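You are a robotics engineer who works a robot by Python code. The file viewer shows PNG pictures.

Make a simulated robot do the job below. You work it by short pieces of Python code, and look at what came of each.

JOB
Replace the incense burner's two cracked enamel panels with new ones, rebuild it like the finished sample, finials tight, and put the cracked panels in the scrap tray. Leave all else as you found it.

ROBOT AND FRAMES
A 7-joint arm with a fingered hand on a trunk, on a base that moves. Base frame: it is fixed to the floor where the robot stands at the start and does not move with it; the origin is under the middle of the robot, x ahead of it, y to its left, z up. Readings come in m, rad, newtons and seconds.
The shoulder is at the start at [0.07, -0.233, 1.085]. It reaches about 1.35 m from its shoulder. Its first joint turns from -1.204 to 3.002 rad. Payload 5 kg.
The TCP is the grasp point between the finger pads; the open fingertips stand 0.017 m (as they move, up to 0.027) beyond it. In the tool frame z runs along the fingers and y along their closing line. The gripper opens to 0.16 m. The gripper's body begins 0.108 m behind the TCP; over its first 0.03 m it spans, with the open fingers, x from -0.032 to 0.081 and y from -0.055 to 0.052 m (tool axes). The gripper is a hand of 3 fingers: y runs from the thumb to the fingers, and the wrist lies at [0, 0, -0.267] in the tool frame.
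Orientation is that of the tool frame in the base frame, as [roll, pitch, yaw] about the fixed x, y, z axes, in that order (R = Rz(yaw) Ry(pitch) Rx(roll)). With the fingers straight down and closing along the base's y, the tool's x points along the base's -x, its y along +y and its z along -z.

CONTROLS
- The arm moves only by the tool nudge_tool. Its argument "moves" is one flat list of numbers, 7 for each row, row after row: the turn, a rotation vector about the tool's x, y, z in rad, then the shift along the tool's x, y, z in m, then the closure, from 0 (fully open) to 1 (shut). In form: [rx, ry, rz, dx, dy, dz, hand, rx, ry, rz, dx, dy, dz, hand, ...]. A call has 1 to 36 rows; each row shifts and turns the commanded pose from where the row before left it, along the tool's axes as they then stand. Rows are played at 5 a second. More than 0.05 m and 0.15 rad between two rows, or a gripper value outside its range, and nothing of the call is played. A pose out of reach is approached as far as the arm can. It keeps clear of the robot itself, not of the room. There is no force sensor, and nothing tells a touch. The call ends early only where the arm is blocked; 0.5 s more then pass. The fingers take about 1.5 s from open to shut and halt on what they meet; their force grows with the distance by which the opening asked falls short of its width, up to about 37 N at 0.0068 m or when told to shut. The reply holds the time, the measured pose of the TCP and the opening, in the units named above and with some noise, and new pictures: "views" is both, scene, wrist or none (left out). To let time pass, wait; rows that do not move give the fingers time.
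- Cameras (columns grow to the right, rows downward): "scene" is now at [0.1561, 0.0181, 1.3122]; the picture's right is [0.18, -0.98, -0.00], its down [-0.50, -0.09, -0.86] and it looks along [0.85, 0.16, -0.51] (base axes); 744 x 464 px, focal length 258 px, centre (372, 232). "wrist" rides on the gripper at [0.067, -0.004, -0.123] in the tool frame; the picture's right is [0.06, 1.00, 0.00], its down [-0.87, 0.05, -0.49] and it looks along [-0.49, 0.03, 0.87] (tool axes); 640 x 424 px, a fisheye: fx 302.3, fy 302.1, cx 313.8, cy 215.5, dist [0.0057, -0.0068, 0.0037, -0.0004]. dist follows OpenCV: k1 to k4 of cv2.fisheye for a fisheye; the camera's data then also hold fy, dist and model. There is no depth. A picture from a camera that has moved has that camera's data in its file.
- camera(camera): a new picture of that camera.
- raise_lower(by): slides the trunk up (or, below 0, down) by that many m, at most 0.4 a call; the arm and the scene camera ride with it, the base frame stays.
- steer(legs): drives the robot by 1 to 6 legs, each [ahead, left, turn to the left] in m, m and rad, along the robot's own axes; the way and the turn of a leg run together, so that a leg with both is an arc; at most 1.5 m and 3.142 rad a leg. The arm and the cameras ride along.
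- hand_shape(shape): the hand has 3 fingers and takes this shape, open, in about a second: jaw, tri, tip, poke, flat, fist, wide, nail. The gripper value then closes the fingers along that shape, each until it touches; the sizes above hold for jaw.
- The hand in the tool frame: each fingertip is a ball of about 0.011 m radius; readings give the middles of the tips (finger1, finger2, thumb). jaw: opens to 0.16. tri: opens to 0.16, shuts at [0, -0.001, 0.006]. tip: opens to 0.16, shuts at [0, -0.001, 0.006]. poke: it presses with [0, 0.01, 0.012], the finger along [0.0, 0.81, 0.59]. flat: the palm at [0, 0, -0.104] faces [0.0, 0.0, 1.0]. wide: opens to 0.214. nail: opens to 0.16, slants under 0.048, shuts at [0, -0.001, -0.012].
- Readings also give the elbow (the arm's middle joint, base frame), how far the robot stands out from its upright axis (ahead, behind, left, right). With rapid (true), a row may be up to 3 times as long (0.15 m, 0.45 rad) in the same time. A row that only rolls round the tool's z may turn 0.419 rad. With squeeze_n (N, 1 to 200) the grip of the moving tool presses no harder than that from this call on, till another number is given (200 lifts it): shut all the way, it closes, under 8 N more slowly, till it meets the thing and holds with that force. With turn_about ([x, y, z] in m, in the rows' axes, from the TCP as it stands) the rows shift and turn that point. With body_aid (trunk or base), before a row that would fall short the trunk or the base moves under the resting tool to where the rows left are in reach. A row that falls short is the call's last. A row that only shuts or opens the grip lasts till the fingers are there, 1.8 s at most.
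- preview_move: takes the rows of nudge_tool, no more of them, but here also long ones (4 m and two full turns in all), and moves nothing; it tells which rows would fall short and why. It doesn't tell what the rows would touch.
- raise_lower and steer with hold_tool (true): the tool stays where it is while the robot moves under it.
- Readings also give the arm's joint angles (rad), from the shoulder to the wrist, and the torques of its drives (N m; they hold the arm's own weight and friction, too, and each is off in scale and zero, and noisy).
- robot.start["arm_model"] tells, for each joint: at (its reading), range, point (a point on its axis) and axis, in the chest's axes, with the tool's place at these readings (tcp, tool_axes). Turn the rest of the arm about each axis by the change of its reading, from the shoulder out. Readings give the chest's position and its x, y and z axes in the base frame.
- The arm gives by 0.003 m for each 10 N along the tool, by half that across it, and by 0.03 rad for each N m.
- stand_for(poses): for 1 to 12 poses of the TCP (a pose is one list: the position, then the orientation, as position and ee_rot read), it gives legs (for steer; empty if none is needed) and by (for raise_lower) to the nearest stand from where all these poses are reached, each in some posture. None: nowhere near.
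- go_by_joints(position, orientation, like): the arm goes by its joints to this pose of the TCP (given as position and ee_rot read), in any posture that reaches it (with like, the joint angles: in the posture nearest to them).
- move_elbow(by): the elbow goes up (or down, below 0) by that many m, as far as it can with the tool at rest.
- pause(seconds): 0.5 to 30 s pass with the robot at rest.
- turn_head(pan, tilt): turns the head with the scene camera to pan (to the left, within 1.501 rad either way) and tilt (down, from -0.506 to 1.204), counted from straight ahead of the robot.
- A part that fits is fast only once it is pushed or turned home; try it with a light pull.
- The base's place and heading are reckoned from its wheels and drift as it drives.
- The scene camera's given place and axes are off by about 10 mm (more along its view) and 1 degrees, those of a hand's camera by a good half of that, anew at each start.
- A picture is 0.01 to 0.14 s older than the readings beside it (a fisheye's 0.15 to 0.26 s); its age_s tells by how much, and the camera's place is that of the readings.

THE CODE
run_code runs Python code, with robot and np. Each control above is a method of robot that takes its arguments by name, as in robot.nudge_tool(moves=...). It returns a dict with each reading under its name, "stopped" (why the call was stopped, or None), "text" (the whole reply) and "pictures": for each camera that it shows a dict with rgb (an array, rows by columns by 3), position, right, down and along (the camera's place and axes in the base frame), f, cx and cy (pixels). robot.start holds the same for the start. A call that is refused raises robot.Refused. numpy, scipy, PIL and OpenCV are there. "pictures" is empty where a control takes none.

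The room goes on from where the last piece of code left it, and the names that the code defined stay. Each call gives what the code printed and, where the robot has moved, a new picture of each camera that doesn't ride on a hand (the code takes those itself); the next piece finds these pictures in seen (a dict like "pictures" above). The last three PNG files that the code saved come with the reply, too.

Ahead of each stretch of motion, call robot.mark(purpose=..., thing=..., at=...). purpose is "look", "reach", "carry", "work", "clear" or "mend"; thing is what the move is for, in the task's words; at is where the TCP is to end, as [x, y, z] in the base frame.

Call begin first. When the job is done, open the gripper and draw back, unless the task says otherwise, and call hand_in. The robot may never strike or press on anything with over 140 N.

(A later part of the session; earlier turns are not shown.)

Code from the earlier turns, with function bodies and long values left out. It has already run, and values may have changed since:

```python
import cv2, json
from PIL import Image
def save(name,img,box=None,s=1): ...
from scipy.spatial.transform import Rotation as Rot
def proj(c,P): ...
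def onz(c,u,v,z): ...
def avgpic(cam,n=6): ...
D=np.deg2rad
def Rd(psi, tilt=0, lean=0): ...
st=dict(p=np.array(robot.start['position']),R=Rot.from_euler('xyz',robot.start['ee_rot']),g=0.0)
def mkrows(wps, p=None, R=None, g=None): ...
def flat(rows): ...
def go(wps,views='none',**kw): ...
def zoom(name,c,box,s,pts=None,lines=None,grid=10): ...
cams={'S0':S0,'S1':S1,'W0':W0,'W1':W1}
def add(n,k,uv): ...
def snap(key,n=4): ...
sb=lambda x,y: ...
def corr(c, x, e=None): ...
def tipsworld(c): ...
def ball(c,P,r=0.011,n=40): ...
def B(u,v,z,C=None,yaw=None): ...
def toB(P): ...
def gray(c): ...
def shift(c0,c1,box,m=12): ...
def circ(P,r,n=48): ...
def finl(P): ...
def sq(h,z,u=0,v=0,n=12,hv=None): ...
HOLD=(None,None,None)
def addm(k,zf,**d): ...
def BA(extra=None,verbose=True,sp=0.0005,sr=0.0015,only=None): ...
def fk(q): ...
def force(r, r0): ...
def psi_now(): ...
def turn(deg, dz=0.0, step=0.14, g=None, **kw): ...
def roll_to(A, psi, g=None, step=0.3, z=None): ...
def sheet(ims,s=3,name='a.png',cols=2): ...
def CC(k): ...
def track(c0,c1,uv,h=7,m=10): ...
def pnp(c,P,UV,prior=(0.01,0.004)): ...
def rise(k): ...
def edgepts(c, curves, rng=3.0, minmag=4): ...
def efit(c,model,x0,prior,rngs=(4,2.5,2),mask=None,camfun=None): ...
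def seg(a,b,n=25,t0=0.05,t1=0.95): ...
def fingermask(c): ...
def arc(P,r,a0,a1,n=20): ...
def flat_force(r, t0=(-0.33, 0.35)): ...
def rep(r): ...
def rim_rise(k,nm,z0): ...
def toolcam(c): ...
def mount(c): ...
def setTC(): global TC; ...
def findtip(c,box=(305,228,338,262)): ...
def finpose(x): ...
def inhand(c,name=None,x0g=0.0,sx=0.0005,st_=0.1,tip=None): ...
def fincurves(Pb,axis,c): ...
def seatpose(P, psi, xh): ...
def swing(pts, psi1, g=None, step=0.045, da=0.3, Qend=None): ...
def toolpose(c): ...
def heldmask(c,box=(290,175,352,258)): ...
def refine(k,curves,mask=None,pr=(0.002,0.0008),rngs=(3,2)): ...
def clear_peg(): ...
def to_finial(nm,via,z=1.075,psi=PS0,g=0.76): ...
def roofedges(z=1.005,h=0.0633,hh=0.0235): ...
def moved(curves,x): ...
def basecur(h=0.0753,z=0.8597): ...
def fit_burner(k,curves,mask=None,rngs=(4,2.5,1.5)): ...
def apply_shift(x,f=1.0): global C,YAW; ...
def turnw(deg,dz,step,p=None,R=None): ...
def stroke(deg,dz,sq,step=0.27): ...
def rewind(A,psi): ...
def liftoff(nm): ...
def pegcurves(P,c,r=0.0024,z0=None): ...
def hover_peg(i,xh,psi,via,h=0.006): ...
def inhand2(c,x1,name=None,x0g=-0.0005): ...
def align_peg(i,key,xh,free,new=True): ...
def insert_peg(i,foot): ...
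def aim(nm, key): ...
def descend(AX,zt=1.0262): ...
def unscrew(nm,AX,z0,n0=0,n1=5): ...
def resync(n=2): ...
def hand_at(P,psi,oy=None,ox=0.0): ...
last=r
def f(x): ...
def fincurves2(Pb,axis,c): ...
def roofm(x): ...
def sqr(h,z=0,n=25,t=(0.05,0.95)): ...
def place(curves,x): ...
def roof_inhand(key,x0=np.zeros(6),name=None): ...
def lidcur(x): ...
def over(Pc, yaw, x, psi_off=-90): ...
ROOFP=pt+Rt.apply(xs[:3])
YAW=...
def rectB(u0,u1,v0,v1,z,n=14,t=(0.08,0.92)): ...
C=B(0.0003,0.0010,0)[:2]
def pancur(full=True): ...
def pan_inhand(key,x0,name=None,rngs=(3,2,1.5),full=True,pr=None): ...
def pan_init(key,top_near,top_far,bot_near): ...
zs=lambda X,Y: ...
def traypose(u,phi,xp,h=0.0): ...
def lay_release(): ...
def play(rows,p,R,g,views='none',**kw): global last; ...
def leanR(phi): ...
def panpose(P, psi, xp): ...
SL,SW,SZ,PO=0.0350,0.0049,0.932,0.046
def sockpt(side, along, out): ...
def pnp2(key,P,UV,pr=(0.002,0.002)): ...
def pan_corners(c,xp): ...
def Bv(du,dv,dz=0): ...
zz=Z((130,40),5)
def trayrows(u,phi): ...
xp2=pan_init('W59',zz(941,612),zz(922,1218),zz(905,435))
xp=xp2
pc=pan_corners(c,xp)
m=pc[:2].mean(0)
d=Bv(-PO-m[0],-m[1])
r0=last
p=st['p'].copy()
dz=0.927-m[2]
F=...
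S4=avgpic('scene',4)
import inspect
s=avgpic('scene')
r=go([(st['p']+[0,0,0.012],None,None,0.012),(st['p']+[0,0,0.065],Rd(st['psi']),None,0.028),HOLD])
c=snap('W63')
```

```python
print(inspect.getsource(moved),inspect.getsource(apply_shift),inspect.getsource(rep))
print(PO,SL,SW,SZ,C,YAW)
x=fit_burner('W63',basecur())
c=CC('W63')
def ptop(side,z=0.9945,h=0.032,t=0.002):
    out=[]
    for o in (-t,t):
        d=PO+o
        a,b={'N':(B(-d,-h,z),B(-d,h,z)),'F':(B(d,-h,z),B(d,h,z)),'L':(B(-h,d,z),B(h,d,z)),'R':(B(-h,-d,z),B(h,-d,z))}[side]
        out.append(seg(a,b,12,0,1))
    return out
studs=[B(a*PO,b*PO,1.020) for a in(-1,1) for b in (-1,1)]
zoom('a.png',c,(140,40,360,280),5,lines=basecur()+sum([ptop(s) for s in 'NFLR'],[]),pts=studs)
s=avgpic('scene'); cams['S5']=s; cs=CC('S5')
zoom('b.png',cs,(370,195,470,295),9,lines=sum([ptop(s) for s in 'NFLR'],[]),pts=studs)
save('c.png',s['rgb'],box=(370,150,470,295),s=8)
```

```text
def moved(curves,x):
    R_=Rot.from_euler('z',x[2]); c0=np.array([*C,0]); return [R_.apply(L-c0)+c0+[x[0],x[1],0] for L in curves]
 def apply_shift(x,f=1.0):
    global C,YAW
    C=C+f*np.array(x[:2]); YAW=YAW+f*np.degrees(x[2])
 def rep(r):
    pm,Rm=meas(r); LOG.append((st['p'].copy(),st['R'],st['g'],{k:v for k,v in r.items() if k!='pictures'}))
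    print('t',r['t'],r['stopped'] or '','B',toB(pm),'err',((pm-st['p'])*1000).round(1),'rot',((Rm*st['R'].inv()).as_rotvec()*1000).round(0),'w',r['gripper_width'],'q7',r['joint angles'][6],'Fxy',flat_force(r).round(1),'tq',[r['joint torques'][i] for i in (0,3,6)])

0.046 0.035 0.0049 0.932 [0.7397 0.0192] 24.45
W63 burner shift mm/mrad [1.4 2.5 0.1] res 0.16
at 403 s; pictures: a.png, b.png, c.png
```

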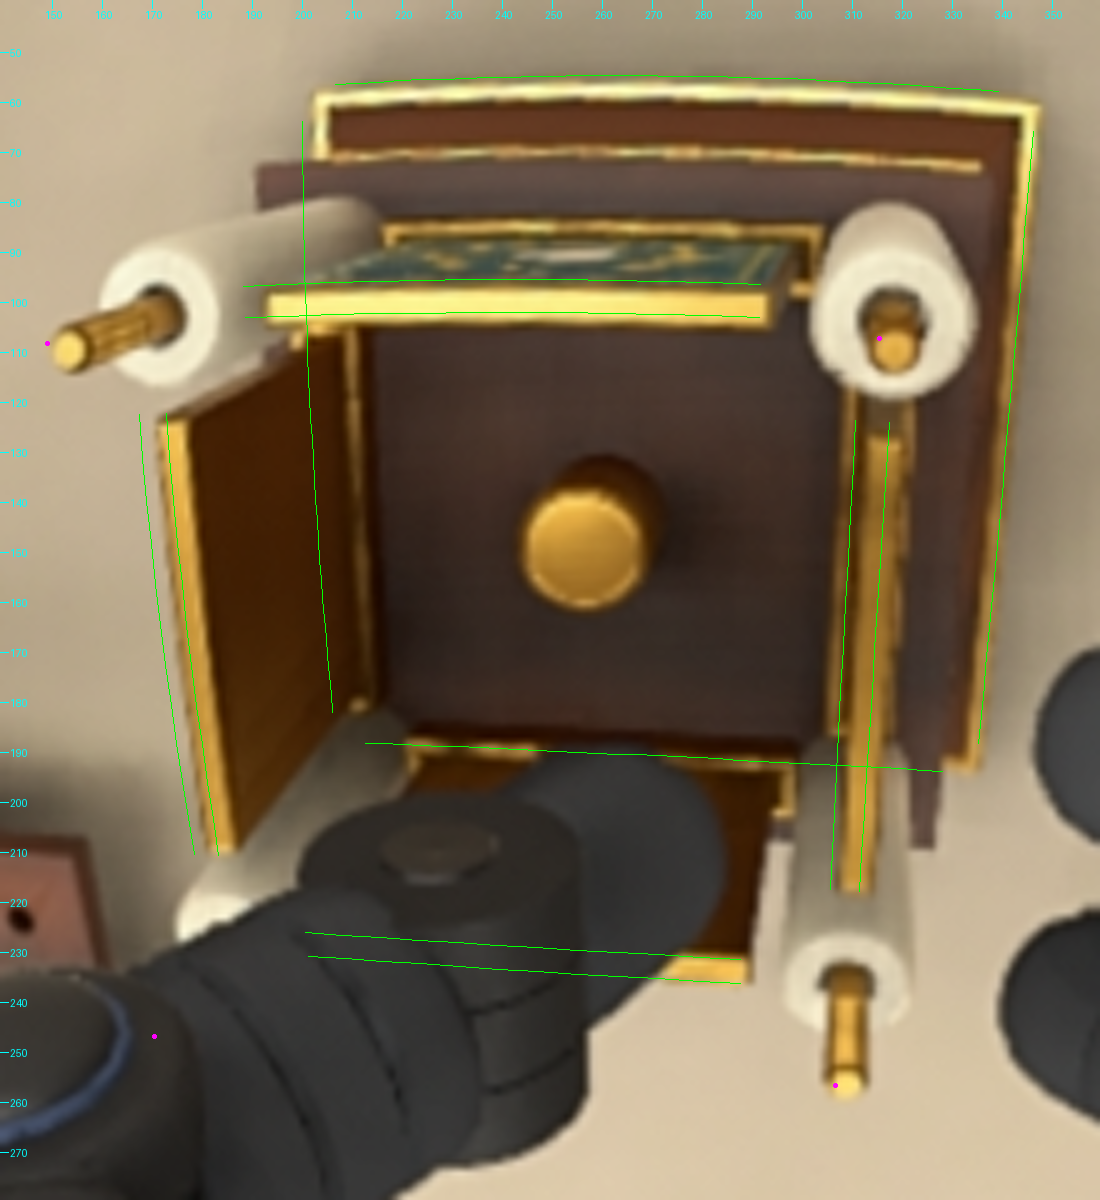

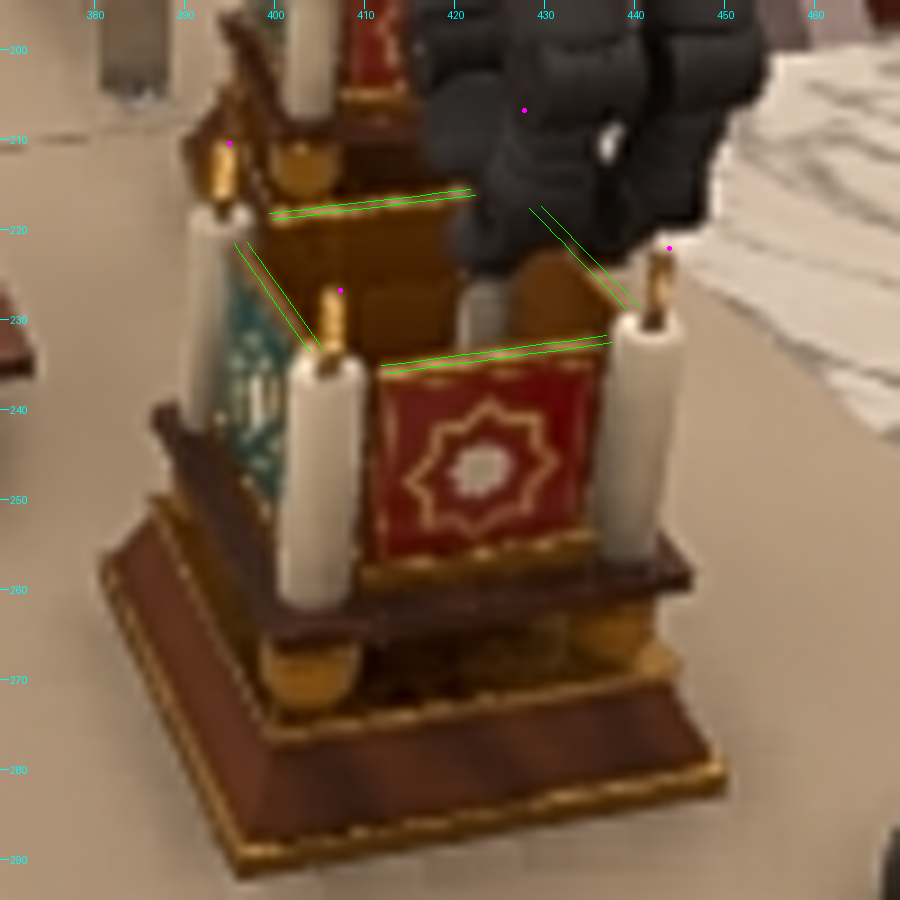

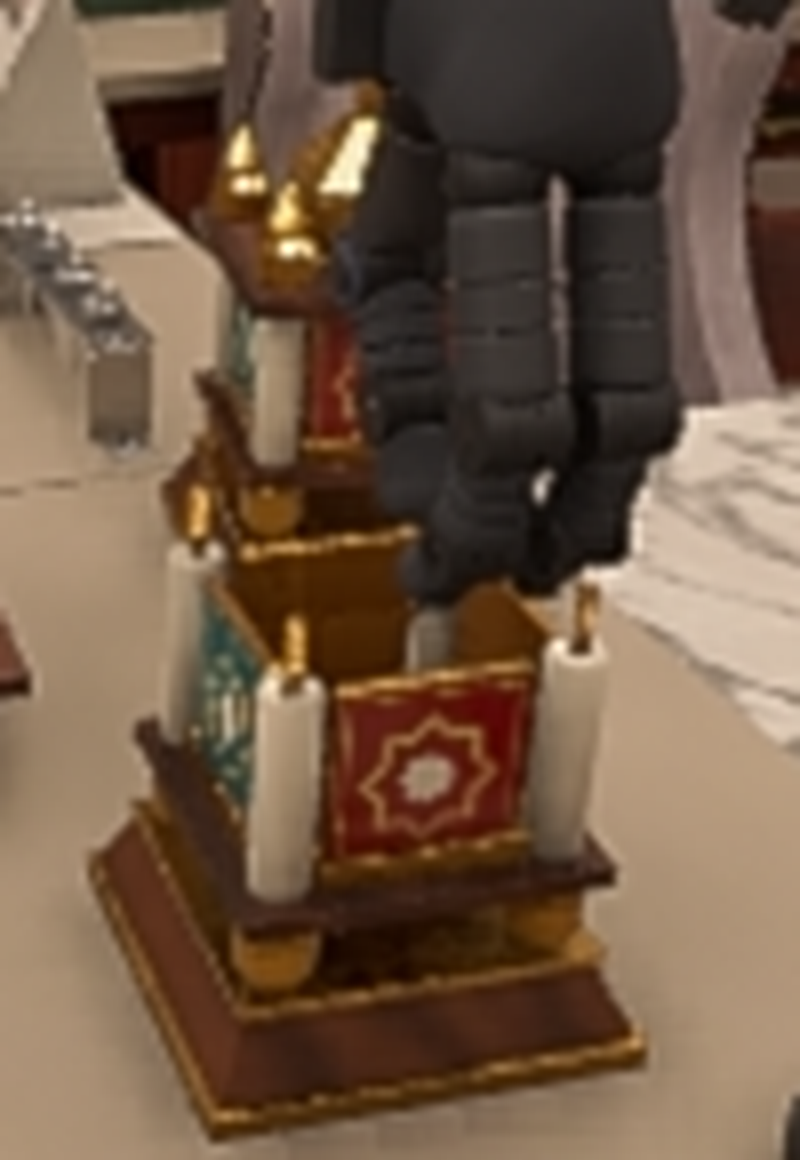

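```python
print(toB(ROOFP))
T=np.array([ROOFP[0],ROOFP[1],0.945])
robot.mark(purpose='reach',thing='roof plate',at=list(ROOFP))
sv=dict(st)
w=swing([B(-0.01,0.10,1.085),B(0.16,0.15,1.06),T+[0,0,0.05],T],-66.4,g=0.05,step=0.045,da=0.3)
rows=mkrows(w)[0]; print(len(rows)); print(robot.preview_move(moves=flat(rows))['text'])
```

```text
[0.191  0.1464 0.9082]
15
every row is in reach
fingertips at the last pose, as now bent (base frame): [[0.872, 0.255, 0.942], [0.884, 0.227, 0.942], [0.831, 0.221, 0.942]]
at 403 s; pictures: scene
```

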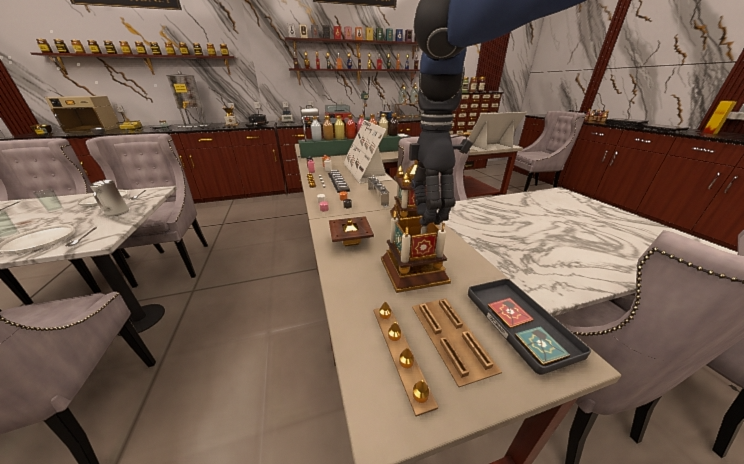

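```python
r=go(w+[HOLD,HOLD],rapid=True)
c=snap('W64'); c=CC('W64')
def roofat(P,yaw):
    R_=Rot.from_euler('z',D(yaw)); return [R_.apply(L)+P for L in sqr(0.0639)+sqr(0.0243,n=12,t=(.1,.9))]
x,sd,res=efit(c,lambda x:roofat(ROOFP+[x[0],x[1],x[3]],23.6+np.degrees(x[2])),[0,0,0,0],[0.004,0.004,0.03,0.003],mask=fingermask(c),rngs=(5,3,2))
print((x*1000).round(1),res)
zoom('a.png',c,(130,40,500,330),3,lines=roofat(ROOFP+[x[0],x[1],x[3]],23.6+np.degrees(x[2])))
print(toolpose(c)[0],st['p'])
```

```text
t 406.8  B [0.194  0.1448 0.9477] err [ 3.4 -0.1  2.7] rot [ 3. -7. -2.] w 0.1519 q7 2.403 Fxy [ 0.2 -0.2] tq [58.83, -16.9, -0.11]
[ 1.   0.8  0.  -1.5] 0.27794065196291234
[0.8561 0.2325 0.9475] [0.853  0.2314 0.945 ]
at 407 s; pictures: scene, a.png
```

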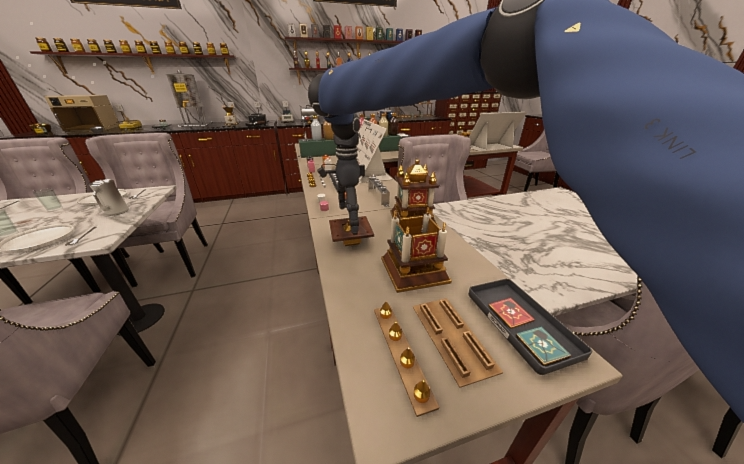

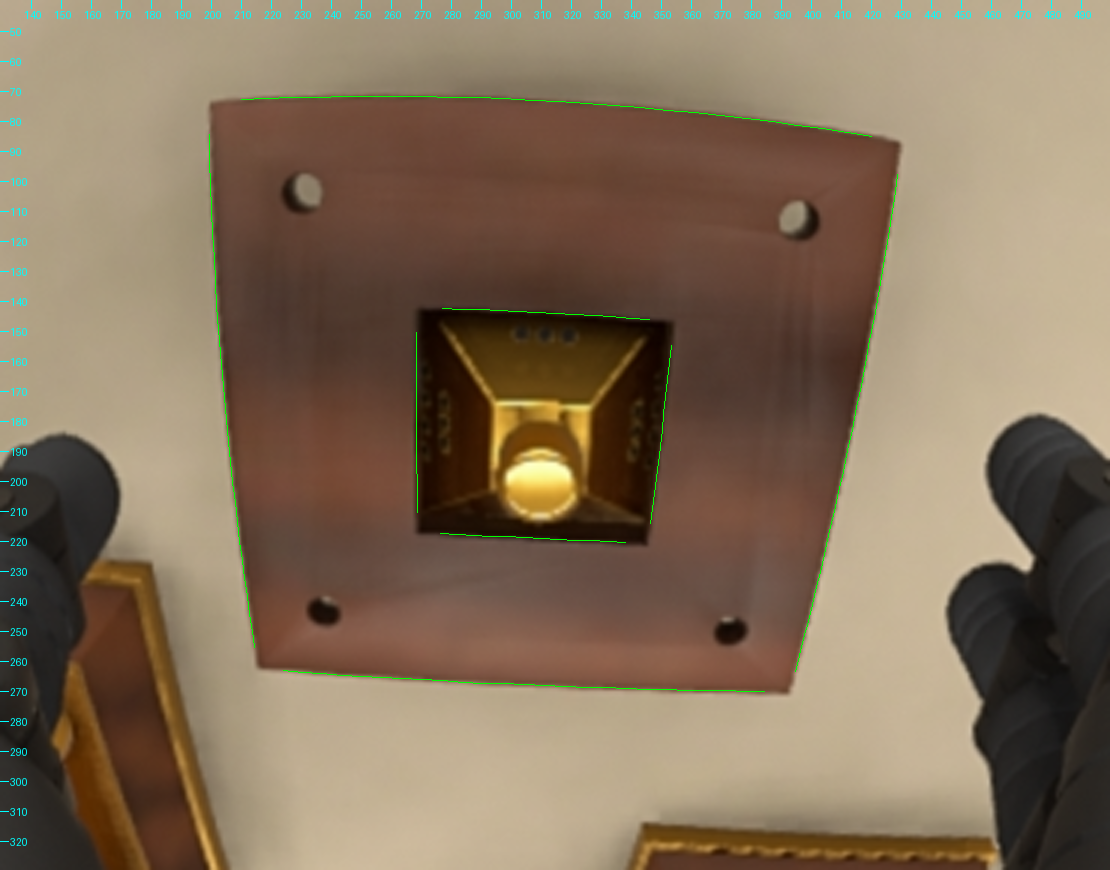

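```python
RP=ROOFP+[x[0],x[1],x[3]]; off=toolpose(c)[0]-st['p']
Q=Rd(-66.4); T=RP-Q.apply([0,-0.0015,0])-off*[1,1,0.6]+[0,0,0.0]
r=go([(T+[0,0,0.008],Q,0.05,0.018),(T,None,0.08,0.008)])
r0=r
r=go([(None,None,0.35)],squeeze_n=16)
print(r['fingertips'])
c=snap('W65'); xr=roof_inhand('W65',np.array([0.001,-0.0022,-0.0011,0,0,0]),'a.png')
```

```text
t 407.9  B [0.1933 0.1473 0.9088] err [2.5 1.5 3.6] rot [ 3. -7.  0.] w 0.1475 q7 2.433 Fxy [-0.3 -0.6] tq [60.33, -16.39, 0.03]
t 409.3  B [0.1935 0.1472 0.9087] err [2.7 1.5 3.5] rot [ 3. -8.  0.] w 0.1217 q7 2.433 Fxy [ 0.5 -0. ] tq [61.19, -15.55, 0.05]
[[0.0145, 0.0692, 0.0071], [-0.0149, 0.0692, 0.0074], [0.0002, -0.0759, 0.0061]]
roof in hand [-0.9 -2.6  0.6  7.6 -1.7 -5.2] 0.19
at 409 s; pictures: scene, a.png
```

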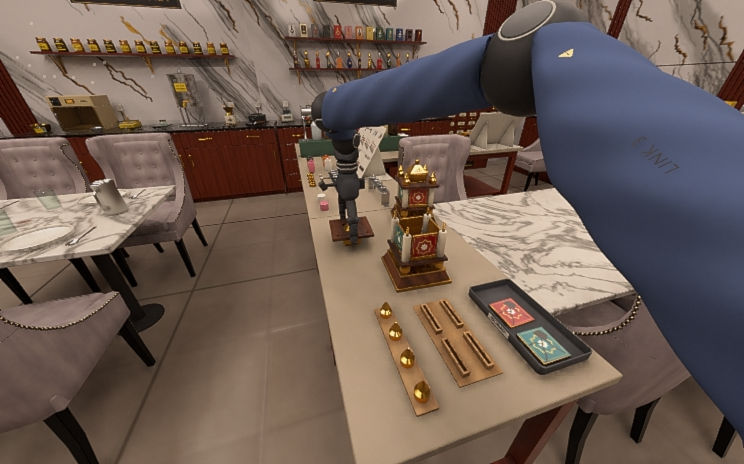

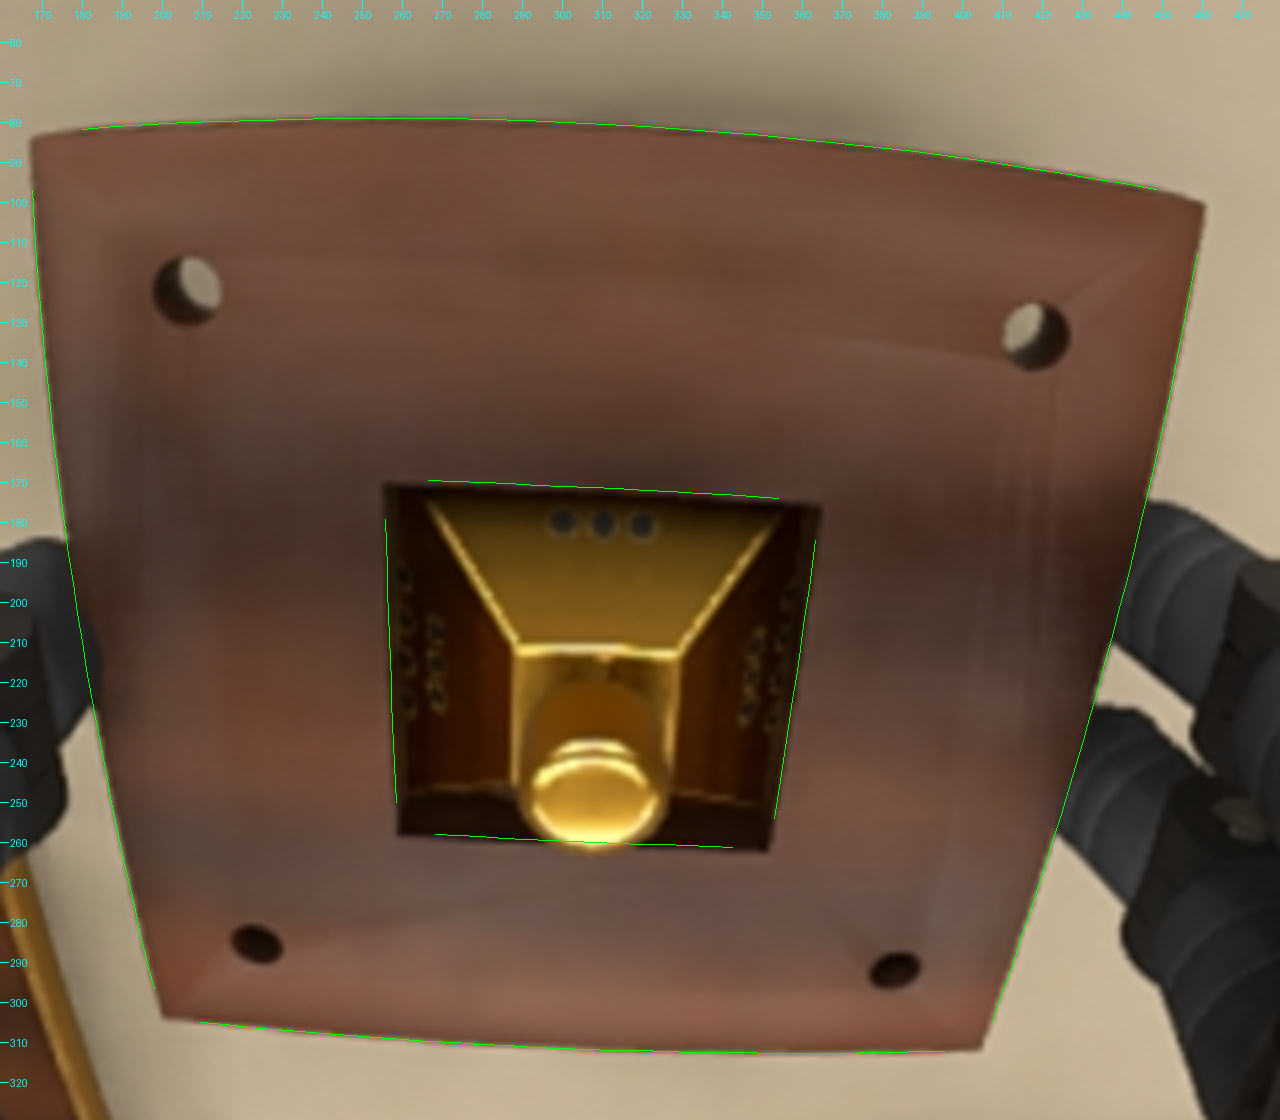

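```python
for k in ['W36','W37','W38','W39','W40','W41','W42','W43','W44','W45','W65']:
    print(k,toB(cams[k]['tcp'][0]),cams[k]['tips'].round(4).tolist())
ks=['W38','W39','W40','W41','W42','W65']
sheet([cams[k]['rgb'][140:300,120:260] for k in ks],s=3,cols=3)
```

```text
W36 [-0.0006  0.0002  1.0594] [[0.0148, 0.0906, 0.0058], [-0.0145, 0.0911, 0.007], [-0.0004, -0.0917, 0.0045]]
W37 [-0.0006 -0.0015  1.0143] [[0.0151, 0.0698, 0.0068], [-0.0155, 0.0713, 0.0073], [0.0001, -0.0735, 0.0055]]
W38 [ 0.0027 -0.001   1.0226] [[0.0147, 0.0669, 0.0061], [-0.0149, 0.0671, 0.0069], [-0.0009, -0.0619, 0.0061]]
W39 [ 0.0008 -0.0013  1.0045] [[0.015, 0.0857, 0.0064], [-0.0142, 0.0859, 0.0059], [0.0004, -0.0867, 0.0053]]
W40 [ 0.0009 -0.0011  1.0033] [[0.0151, 0.0709, 0.0069], [-0.0148, 0.0706, 0.0071], [-0.0005, -0.075, 0.0054]]
W41 [ 0.0013 -0.0024  1.0115] [[0.0151, 0.0701, 0.0062], [-0.0148, 0.0706, 0.0071], [-0.0005, -0.075, 0.0054]]
W42 [ 0.0015 -0.0032  1.0587] [[0.0151, 0.0701, 0.0062], [-0.0144, 0.0705, 0.006], [-0.0005, -0.075, 0.0054]]
W43 [0.1953 0.1453 0.9285] [[0.0151, 0.0701, 0.0062], [-0.0144, 0.0705, 0.006], [-0.0005, -0.075, 0.0054]]
W44 [0.1924 0.144  0.908 ] [[0.0151, 0.0701, 0.0062], [-0.0144, 0.0705, 0.006], [-0.0005, -0.075, 0.0054]]
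W45 [0.1926 0.1441 0.9075] [[0.0147, 0.0858, 0.0063], [-0.0151, 0.0859, 0.0065], [0.0003, -0.0881, 0.0046]]
W65 [0.1935 0.1472 0.9087] [[0.0145, 0.0692, 0.0071], [-0.0149, 0.0692, 0.0074], [0.0002, -0.0759, 0.0061]]
at 409 s; pictures: a.png
```

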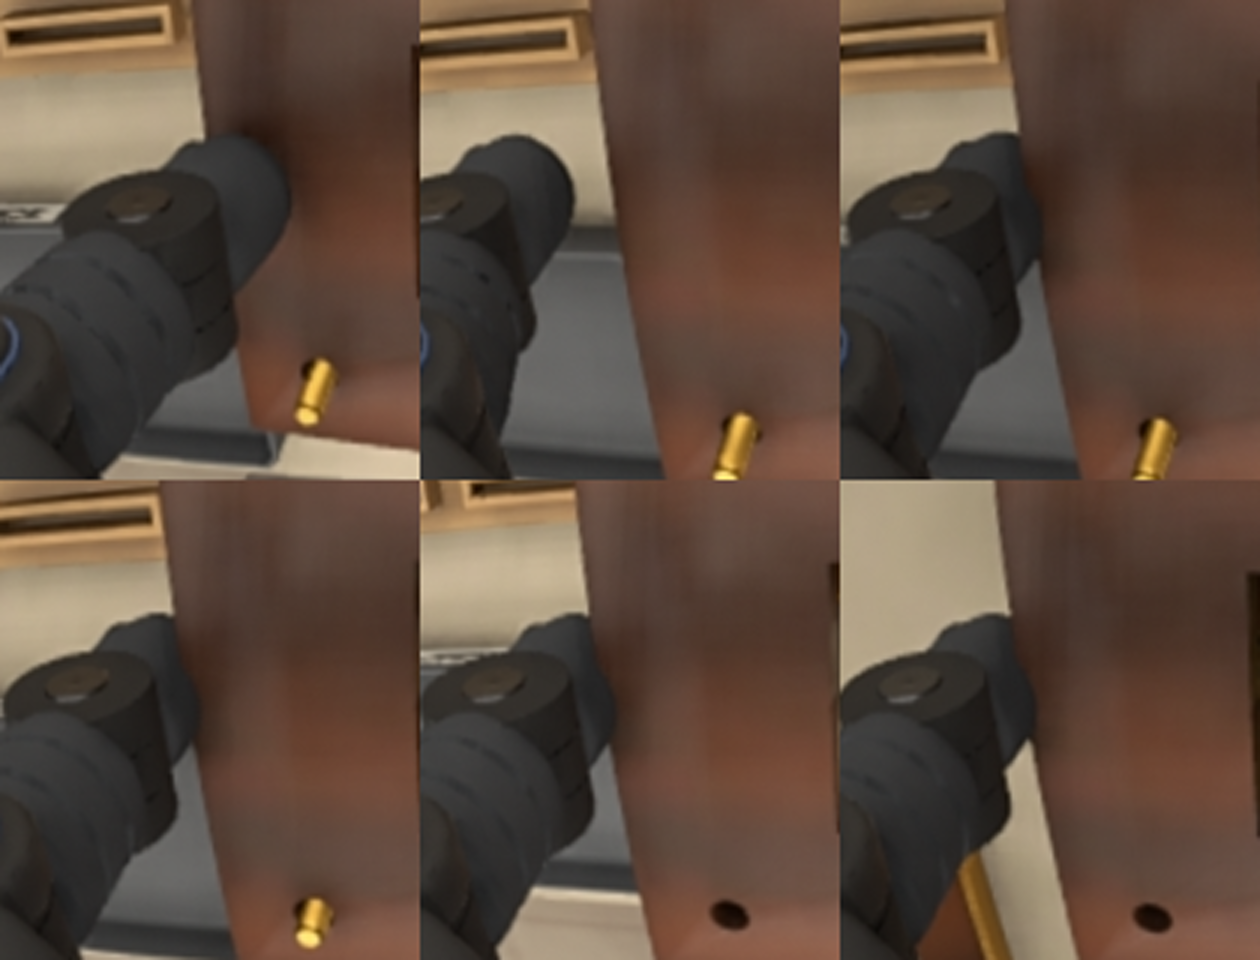

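```python
c=CC('W64'); print('sample base corner',toB(onz(c,(344,314),0.8597)) if True else '')
robot.mark(purpose='carry',thing='roof plate',at=list(B(0,0,1.005)))
r=go([(st['p']+[0,0,0.006],None,None,0.003),(st['p']+[0,0,0.02],None,None,0.007),(st['p']+[0,0,0.05],None,None,0.015)])
c=snap('W66'); xr=roof_inhand('W66',xr,'a.png')
```

```text
Traceback (most recent call last):
  File "code109", line 1, in <module>
    c=CC('W64'); print('sample base corner',toB(onz(c,(344,314),0.8597)) if True else '')
                                                ~~~^^^^^^^^^^^^^^^^^^^^
TypeError: onz() missing 1 required positional argument: 'z'
at 409 s; pictures: none, as the robot has not moved
```

```python
c=CC('W64'); print('sample base corner',toB(onz(c,344,314,0.8597)))
robot.mark(purpose='carry',thing='roof plate',at=list(B(0,0,1.005)))
r=go([(st['p']+[0,0,0.006],None,None,0.003),(st['p']+[0,0,0.02],None,None,0.007),(st['p']+[0,0,0.05],None,None,0.015)])
c=snap('W66'); xr=roof_inhand('W66',xr,'a.png')
```

```text
sample base corner [ 0.234  -0.0166  0.8597]
t 410.9  B [0.1933 0.1468 0.9565] err [2.7 1.  1.3] rot [ 3. -7.  0.] w 0.1217 q7 2.393 Fxy [0.2 0.5] tq [59.68, -17.07, -0.02]
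roof in hand [-0.9 -2.5  0.6 10.  -2.2 -4.2] 0.2
at 411 s; pictures: scene, a.png
```

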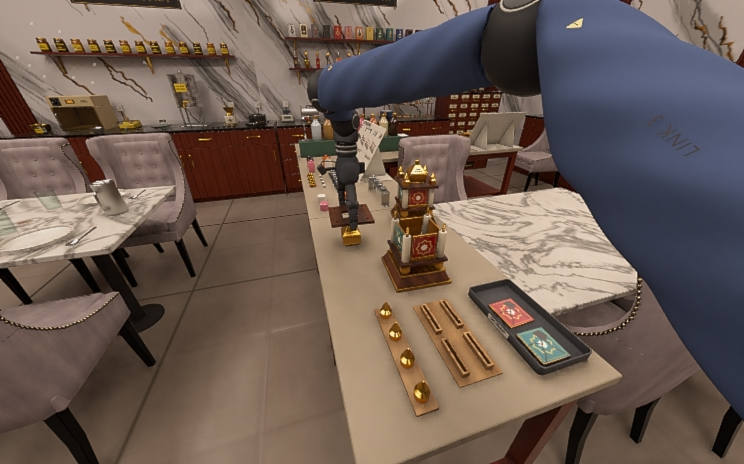

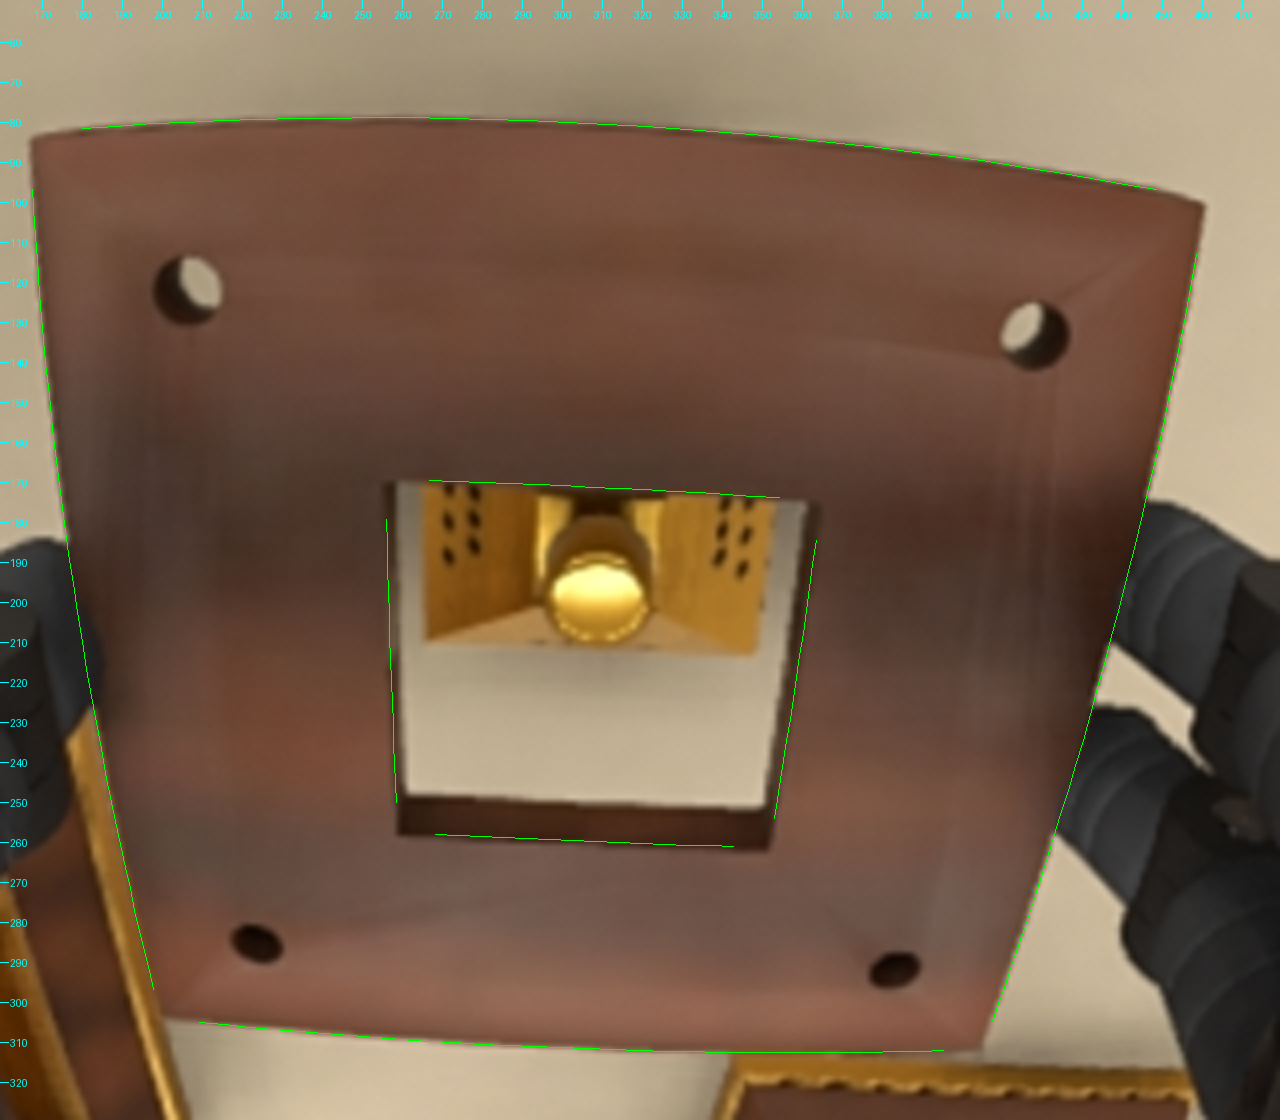

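```python
Pp,Qp=over(B(0,0,1.036),YAW,xr); Pp=Pp-[0.001,0,0.001]
w=swing([st['p']+Bv(-0.01,-0.005,0.06),B(0.12,0.09,1.07),Pp+[0,0,0.03],Pp+[0,0,0.008]],YAW-90,Qend=Qp,step=0.035,da=0.12)
r=go(w+[(Pp,Qp,None,0.004),HOLD,HOLD])
c=snap('W67'); xr2=roof_inhand('W67',xr)
c=CC('W67'); studs=[B(a*PO,b*PO,1.020) for a in(-1,1) for b in (-1,1)]
zoom('a.png',c,(130,40,500,340),3,lines=basecur(),pts=studs)
save('b.png',c['rgb'],s=2)
```

```text
t 414.3  B [ 0.0015 -0.0003  1.0372] err [ 0.6 -1.5  1.5] rot [ 6. -8. -2.] w 0.1216 q7 2.532 Fxy [-0.   0.4] tq [50.2, -16.42, -0.02]
roof in hand [-0.8 -2.5  0.6 14.1 -1.9 -2.4] 0.22
at 414 s; pictures: scene, a.png, b.png
```

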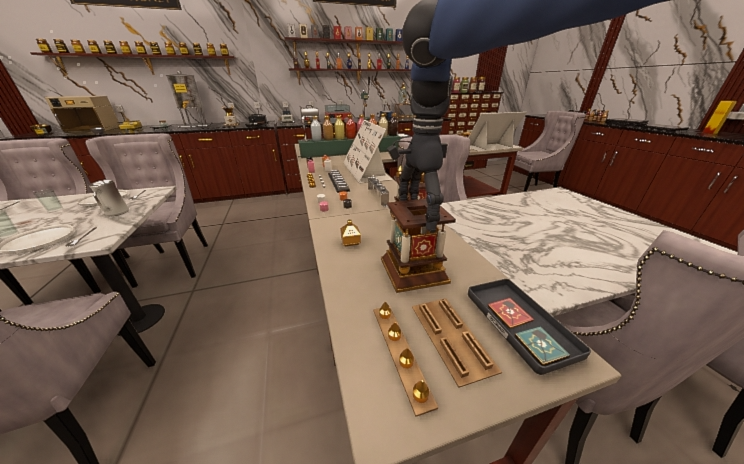

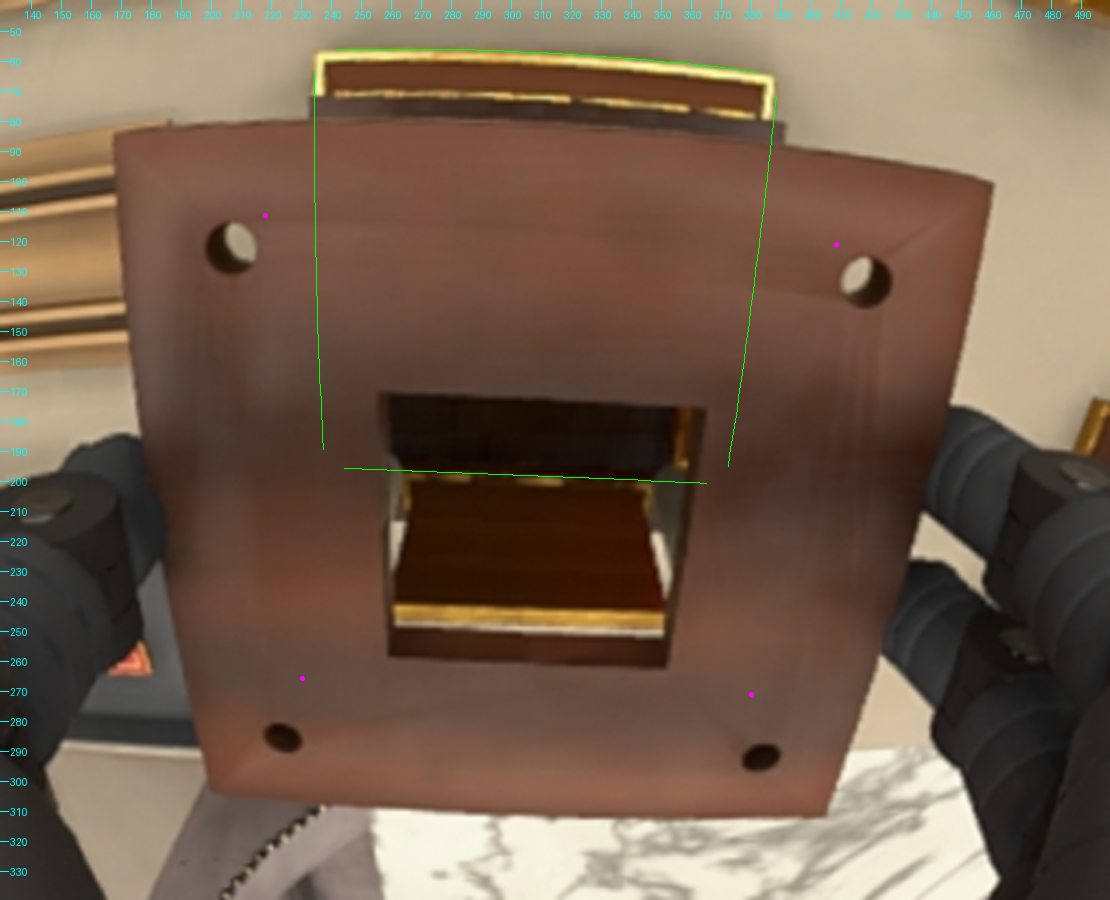

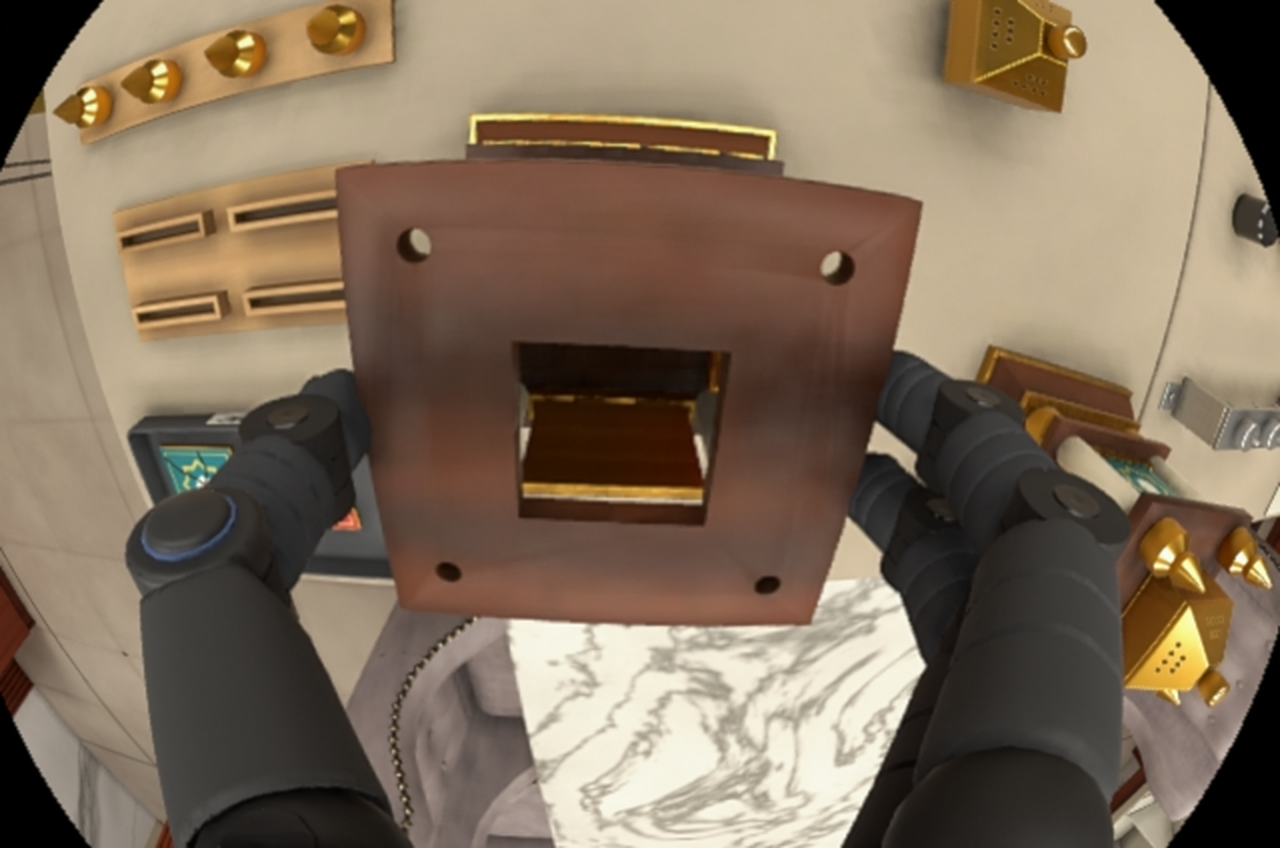

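```python
def roofmask(key,xr):
    # true where a pixel is not covered by the held plate or the fingers
    ct=toolcam(cams[key]); m=np.zeros(ct['rgb'].shape[:2],np.uint8)
    o=proj(ct,np.vstack(place(sqr(0.0639,t=(0,1)),xr))); cv2.fillPoly(m,[o.round().astype(np.int32)],1)
    h=np.zeros_like(m); i1=proj(ct,np.vstack(place(sqr(0.0243,t=(0,1)),xr))); i2=proj(ct,np.vstack(place(sqr(0.0243,z=0.0085,t=(0,1)),xr)))
    h2=h.copy(); cv2.fillPoly(h,[i1.round().astype(np.int32)],1); cv2.fillPoly(h2,[i2.round().astype(np.int32)],1)
    m=cv2.dilate(m&(1-(h&h2)),np.ones((5,5),np.uint8))>0
    return lambda u: ~m[np.clip(u[:,1].round().astype(int),0,423),np.clip(u[:,0].round().astype(int),0,639)]
h=0.0753; z=0.8597
feat=[seg(B(-h,h,z),B(h,h,z),40,0.03,0.97),seg(B(-h,h,z),B(-h,h-0.016,z),10,0.15,1),seg(B(h,h,z),B(h,h-0.016,z),10,0.15,1),
      seg(B(-0.028,-PO+0.002,0.9945),B(0.028,-PO+0.002,0.9945),14),seg(B(-0.028,-PO-0.002,0.9945),B(0.028,-PO-0.002,0.9945),14)]
res_={}
for k in ['W40','W41','W42','W67']:
    xk=roof_inhand(k,xr); m=roofmask(k,xk)
    c,e,res=refine(k,feat[:3],mask=m,pr=(0.001,0.002),rngs=(4,2.5,1.5))
    pt,Rt=toolpose(c); Pc=pt+Rt.apply(xk[:3]); Rr=Rt*Rot.from_rotvec(xk[3:6])
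    print(k,(e*1000).round(1),round(res,2),'roof in B',(toB(Pc)*1000).round(1),'rot mrad',((Rr*Rd(YAW-90).inv()).as_rotvec()*1000).round(1))
    zoom(k+'.png',c,(220,40,410,270),4,lines=feat)
ims=[np.array(Image.open(k+'.png')) for k in ['W41','W42','W67']]
Image.fromarray(np.hstack(ims)).save('a.png')
```

```text
roof in hand [ 1.1 -3.  -1.9 -2.9 11.1  0.2] 0.19
W40 [ 0.   0.  -0.5 -1.3  0.6  8.3] 0.14 roof in B [  -4.3    0.4 1014.9] rot mrad [14.2  5.2 -1.7]
roof in hand [ 1.  -1.6 -1.1  1.7 -4.8  1.4] 0.26
W41 [ 0.  -0.  -0.3  2.   4.1 -1.1] 0.13 roof in B [   2.8    2.6 1011.9] rot mrad [ 1.8  1.3 -1.9]
roof in hand [ 0.7 -2.1 -1.1  3.2 -3.   0.8] 0.23
W42 [ 0.   0.  -0.7 -3.3  2.2 -1.5] 0.12 roof in B [  -4.4    1.4 1058.4] rot mrad [0.6 3.  0.4]
roof in hand [-0.8 -2.5  0.6 14.1 -1.9 -2.4] 0.22
W67 [ 0.   0.   0.4 -1.2  0.   8.8] 0.08 roof in B [  -1.8   -1.1 1045.7] rot mrad [ 3.6 -2.9 -3.6]
at 414 s; pictures: W41.png, W42.png, W67.png
```

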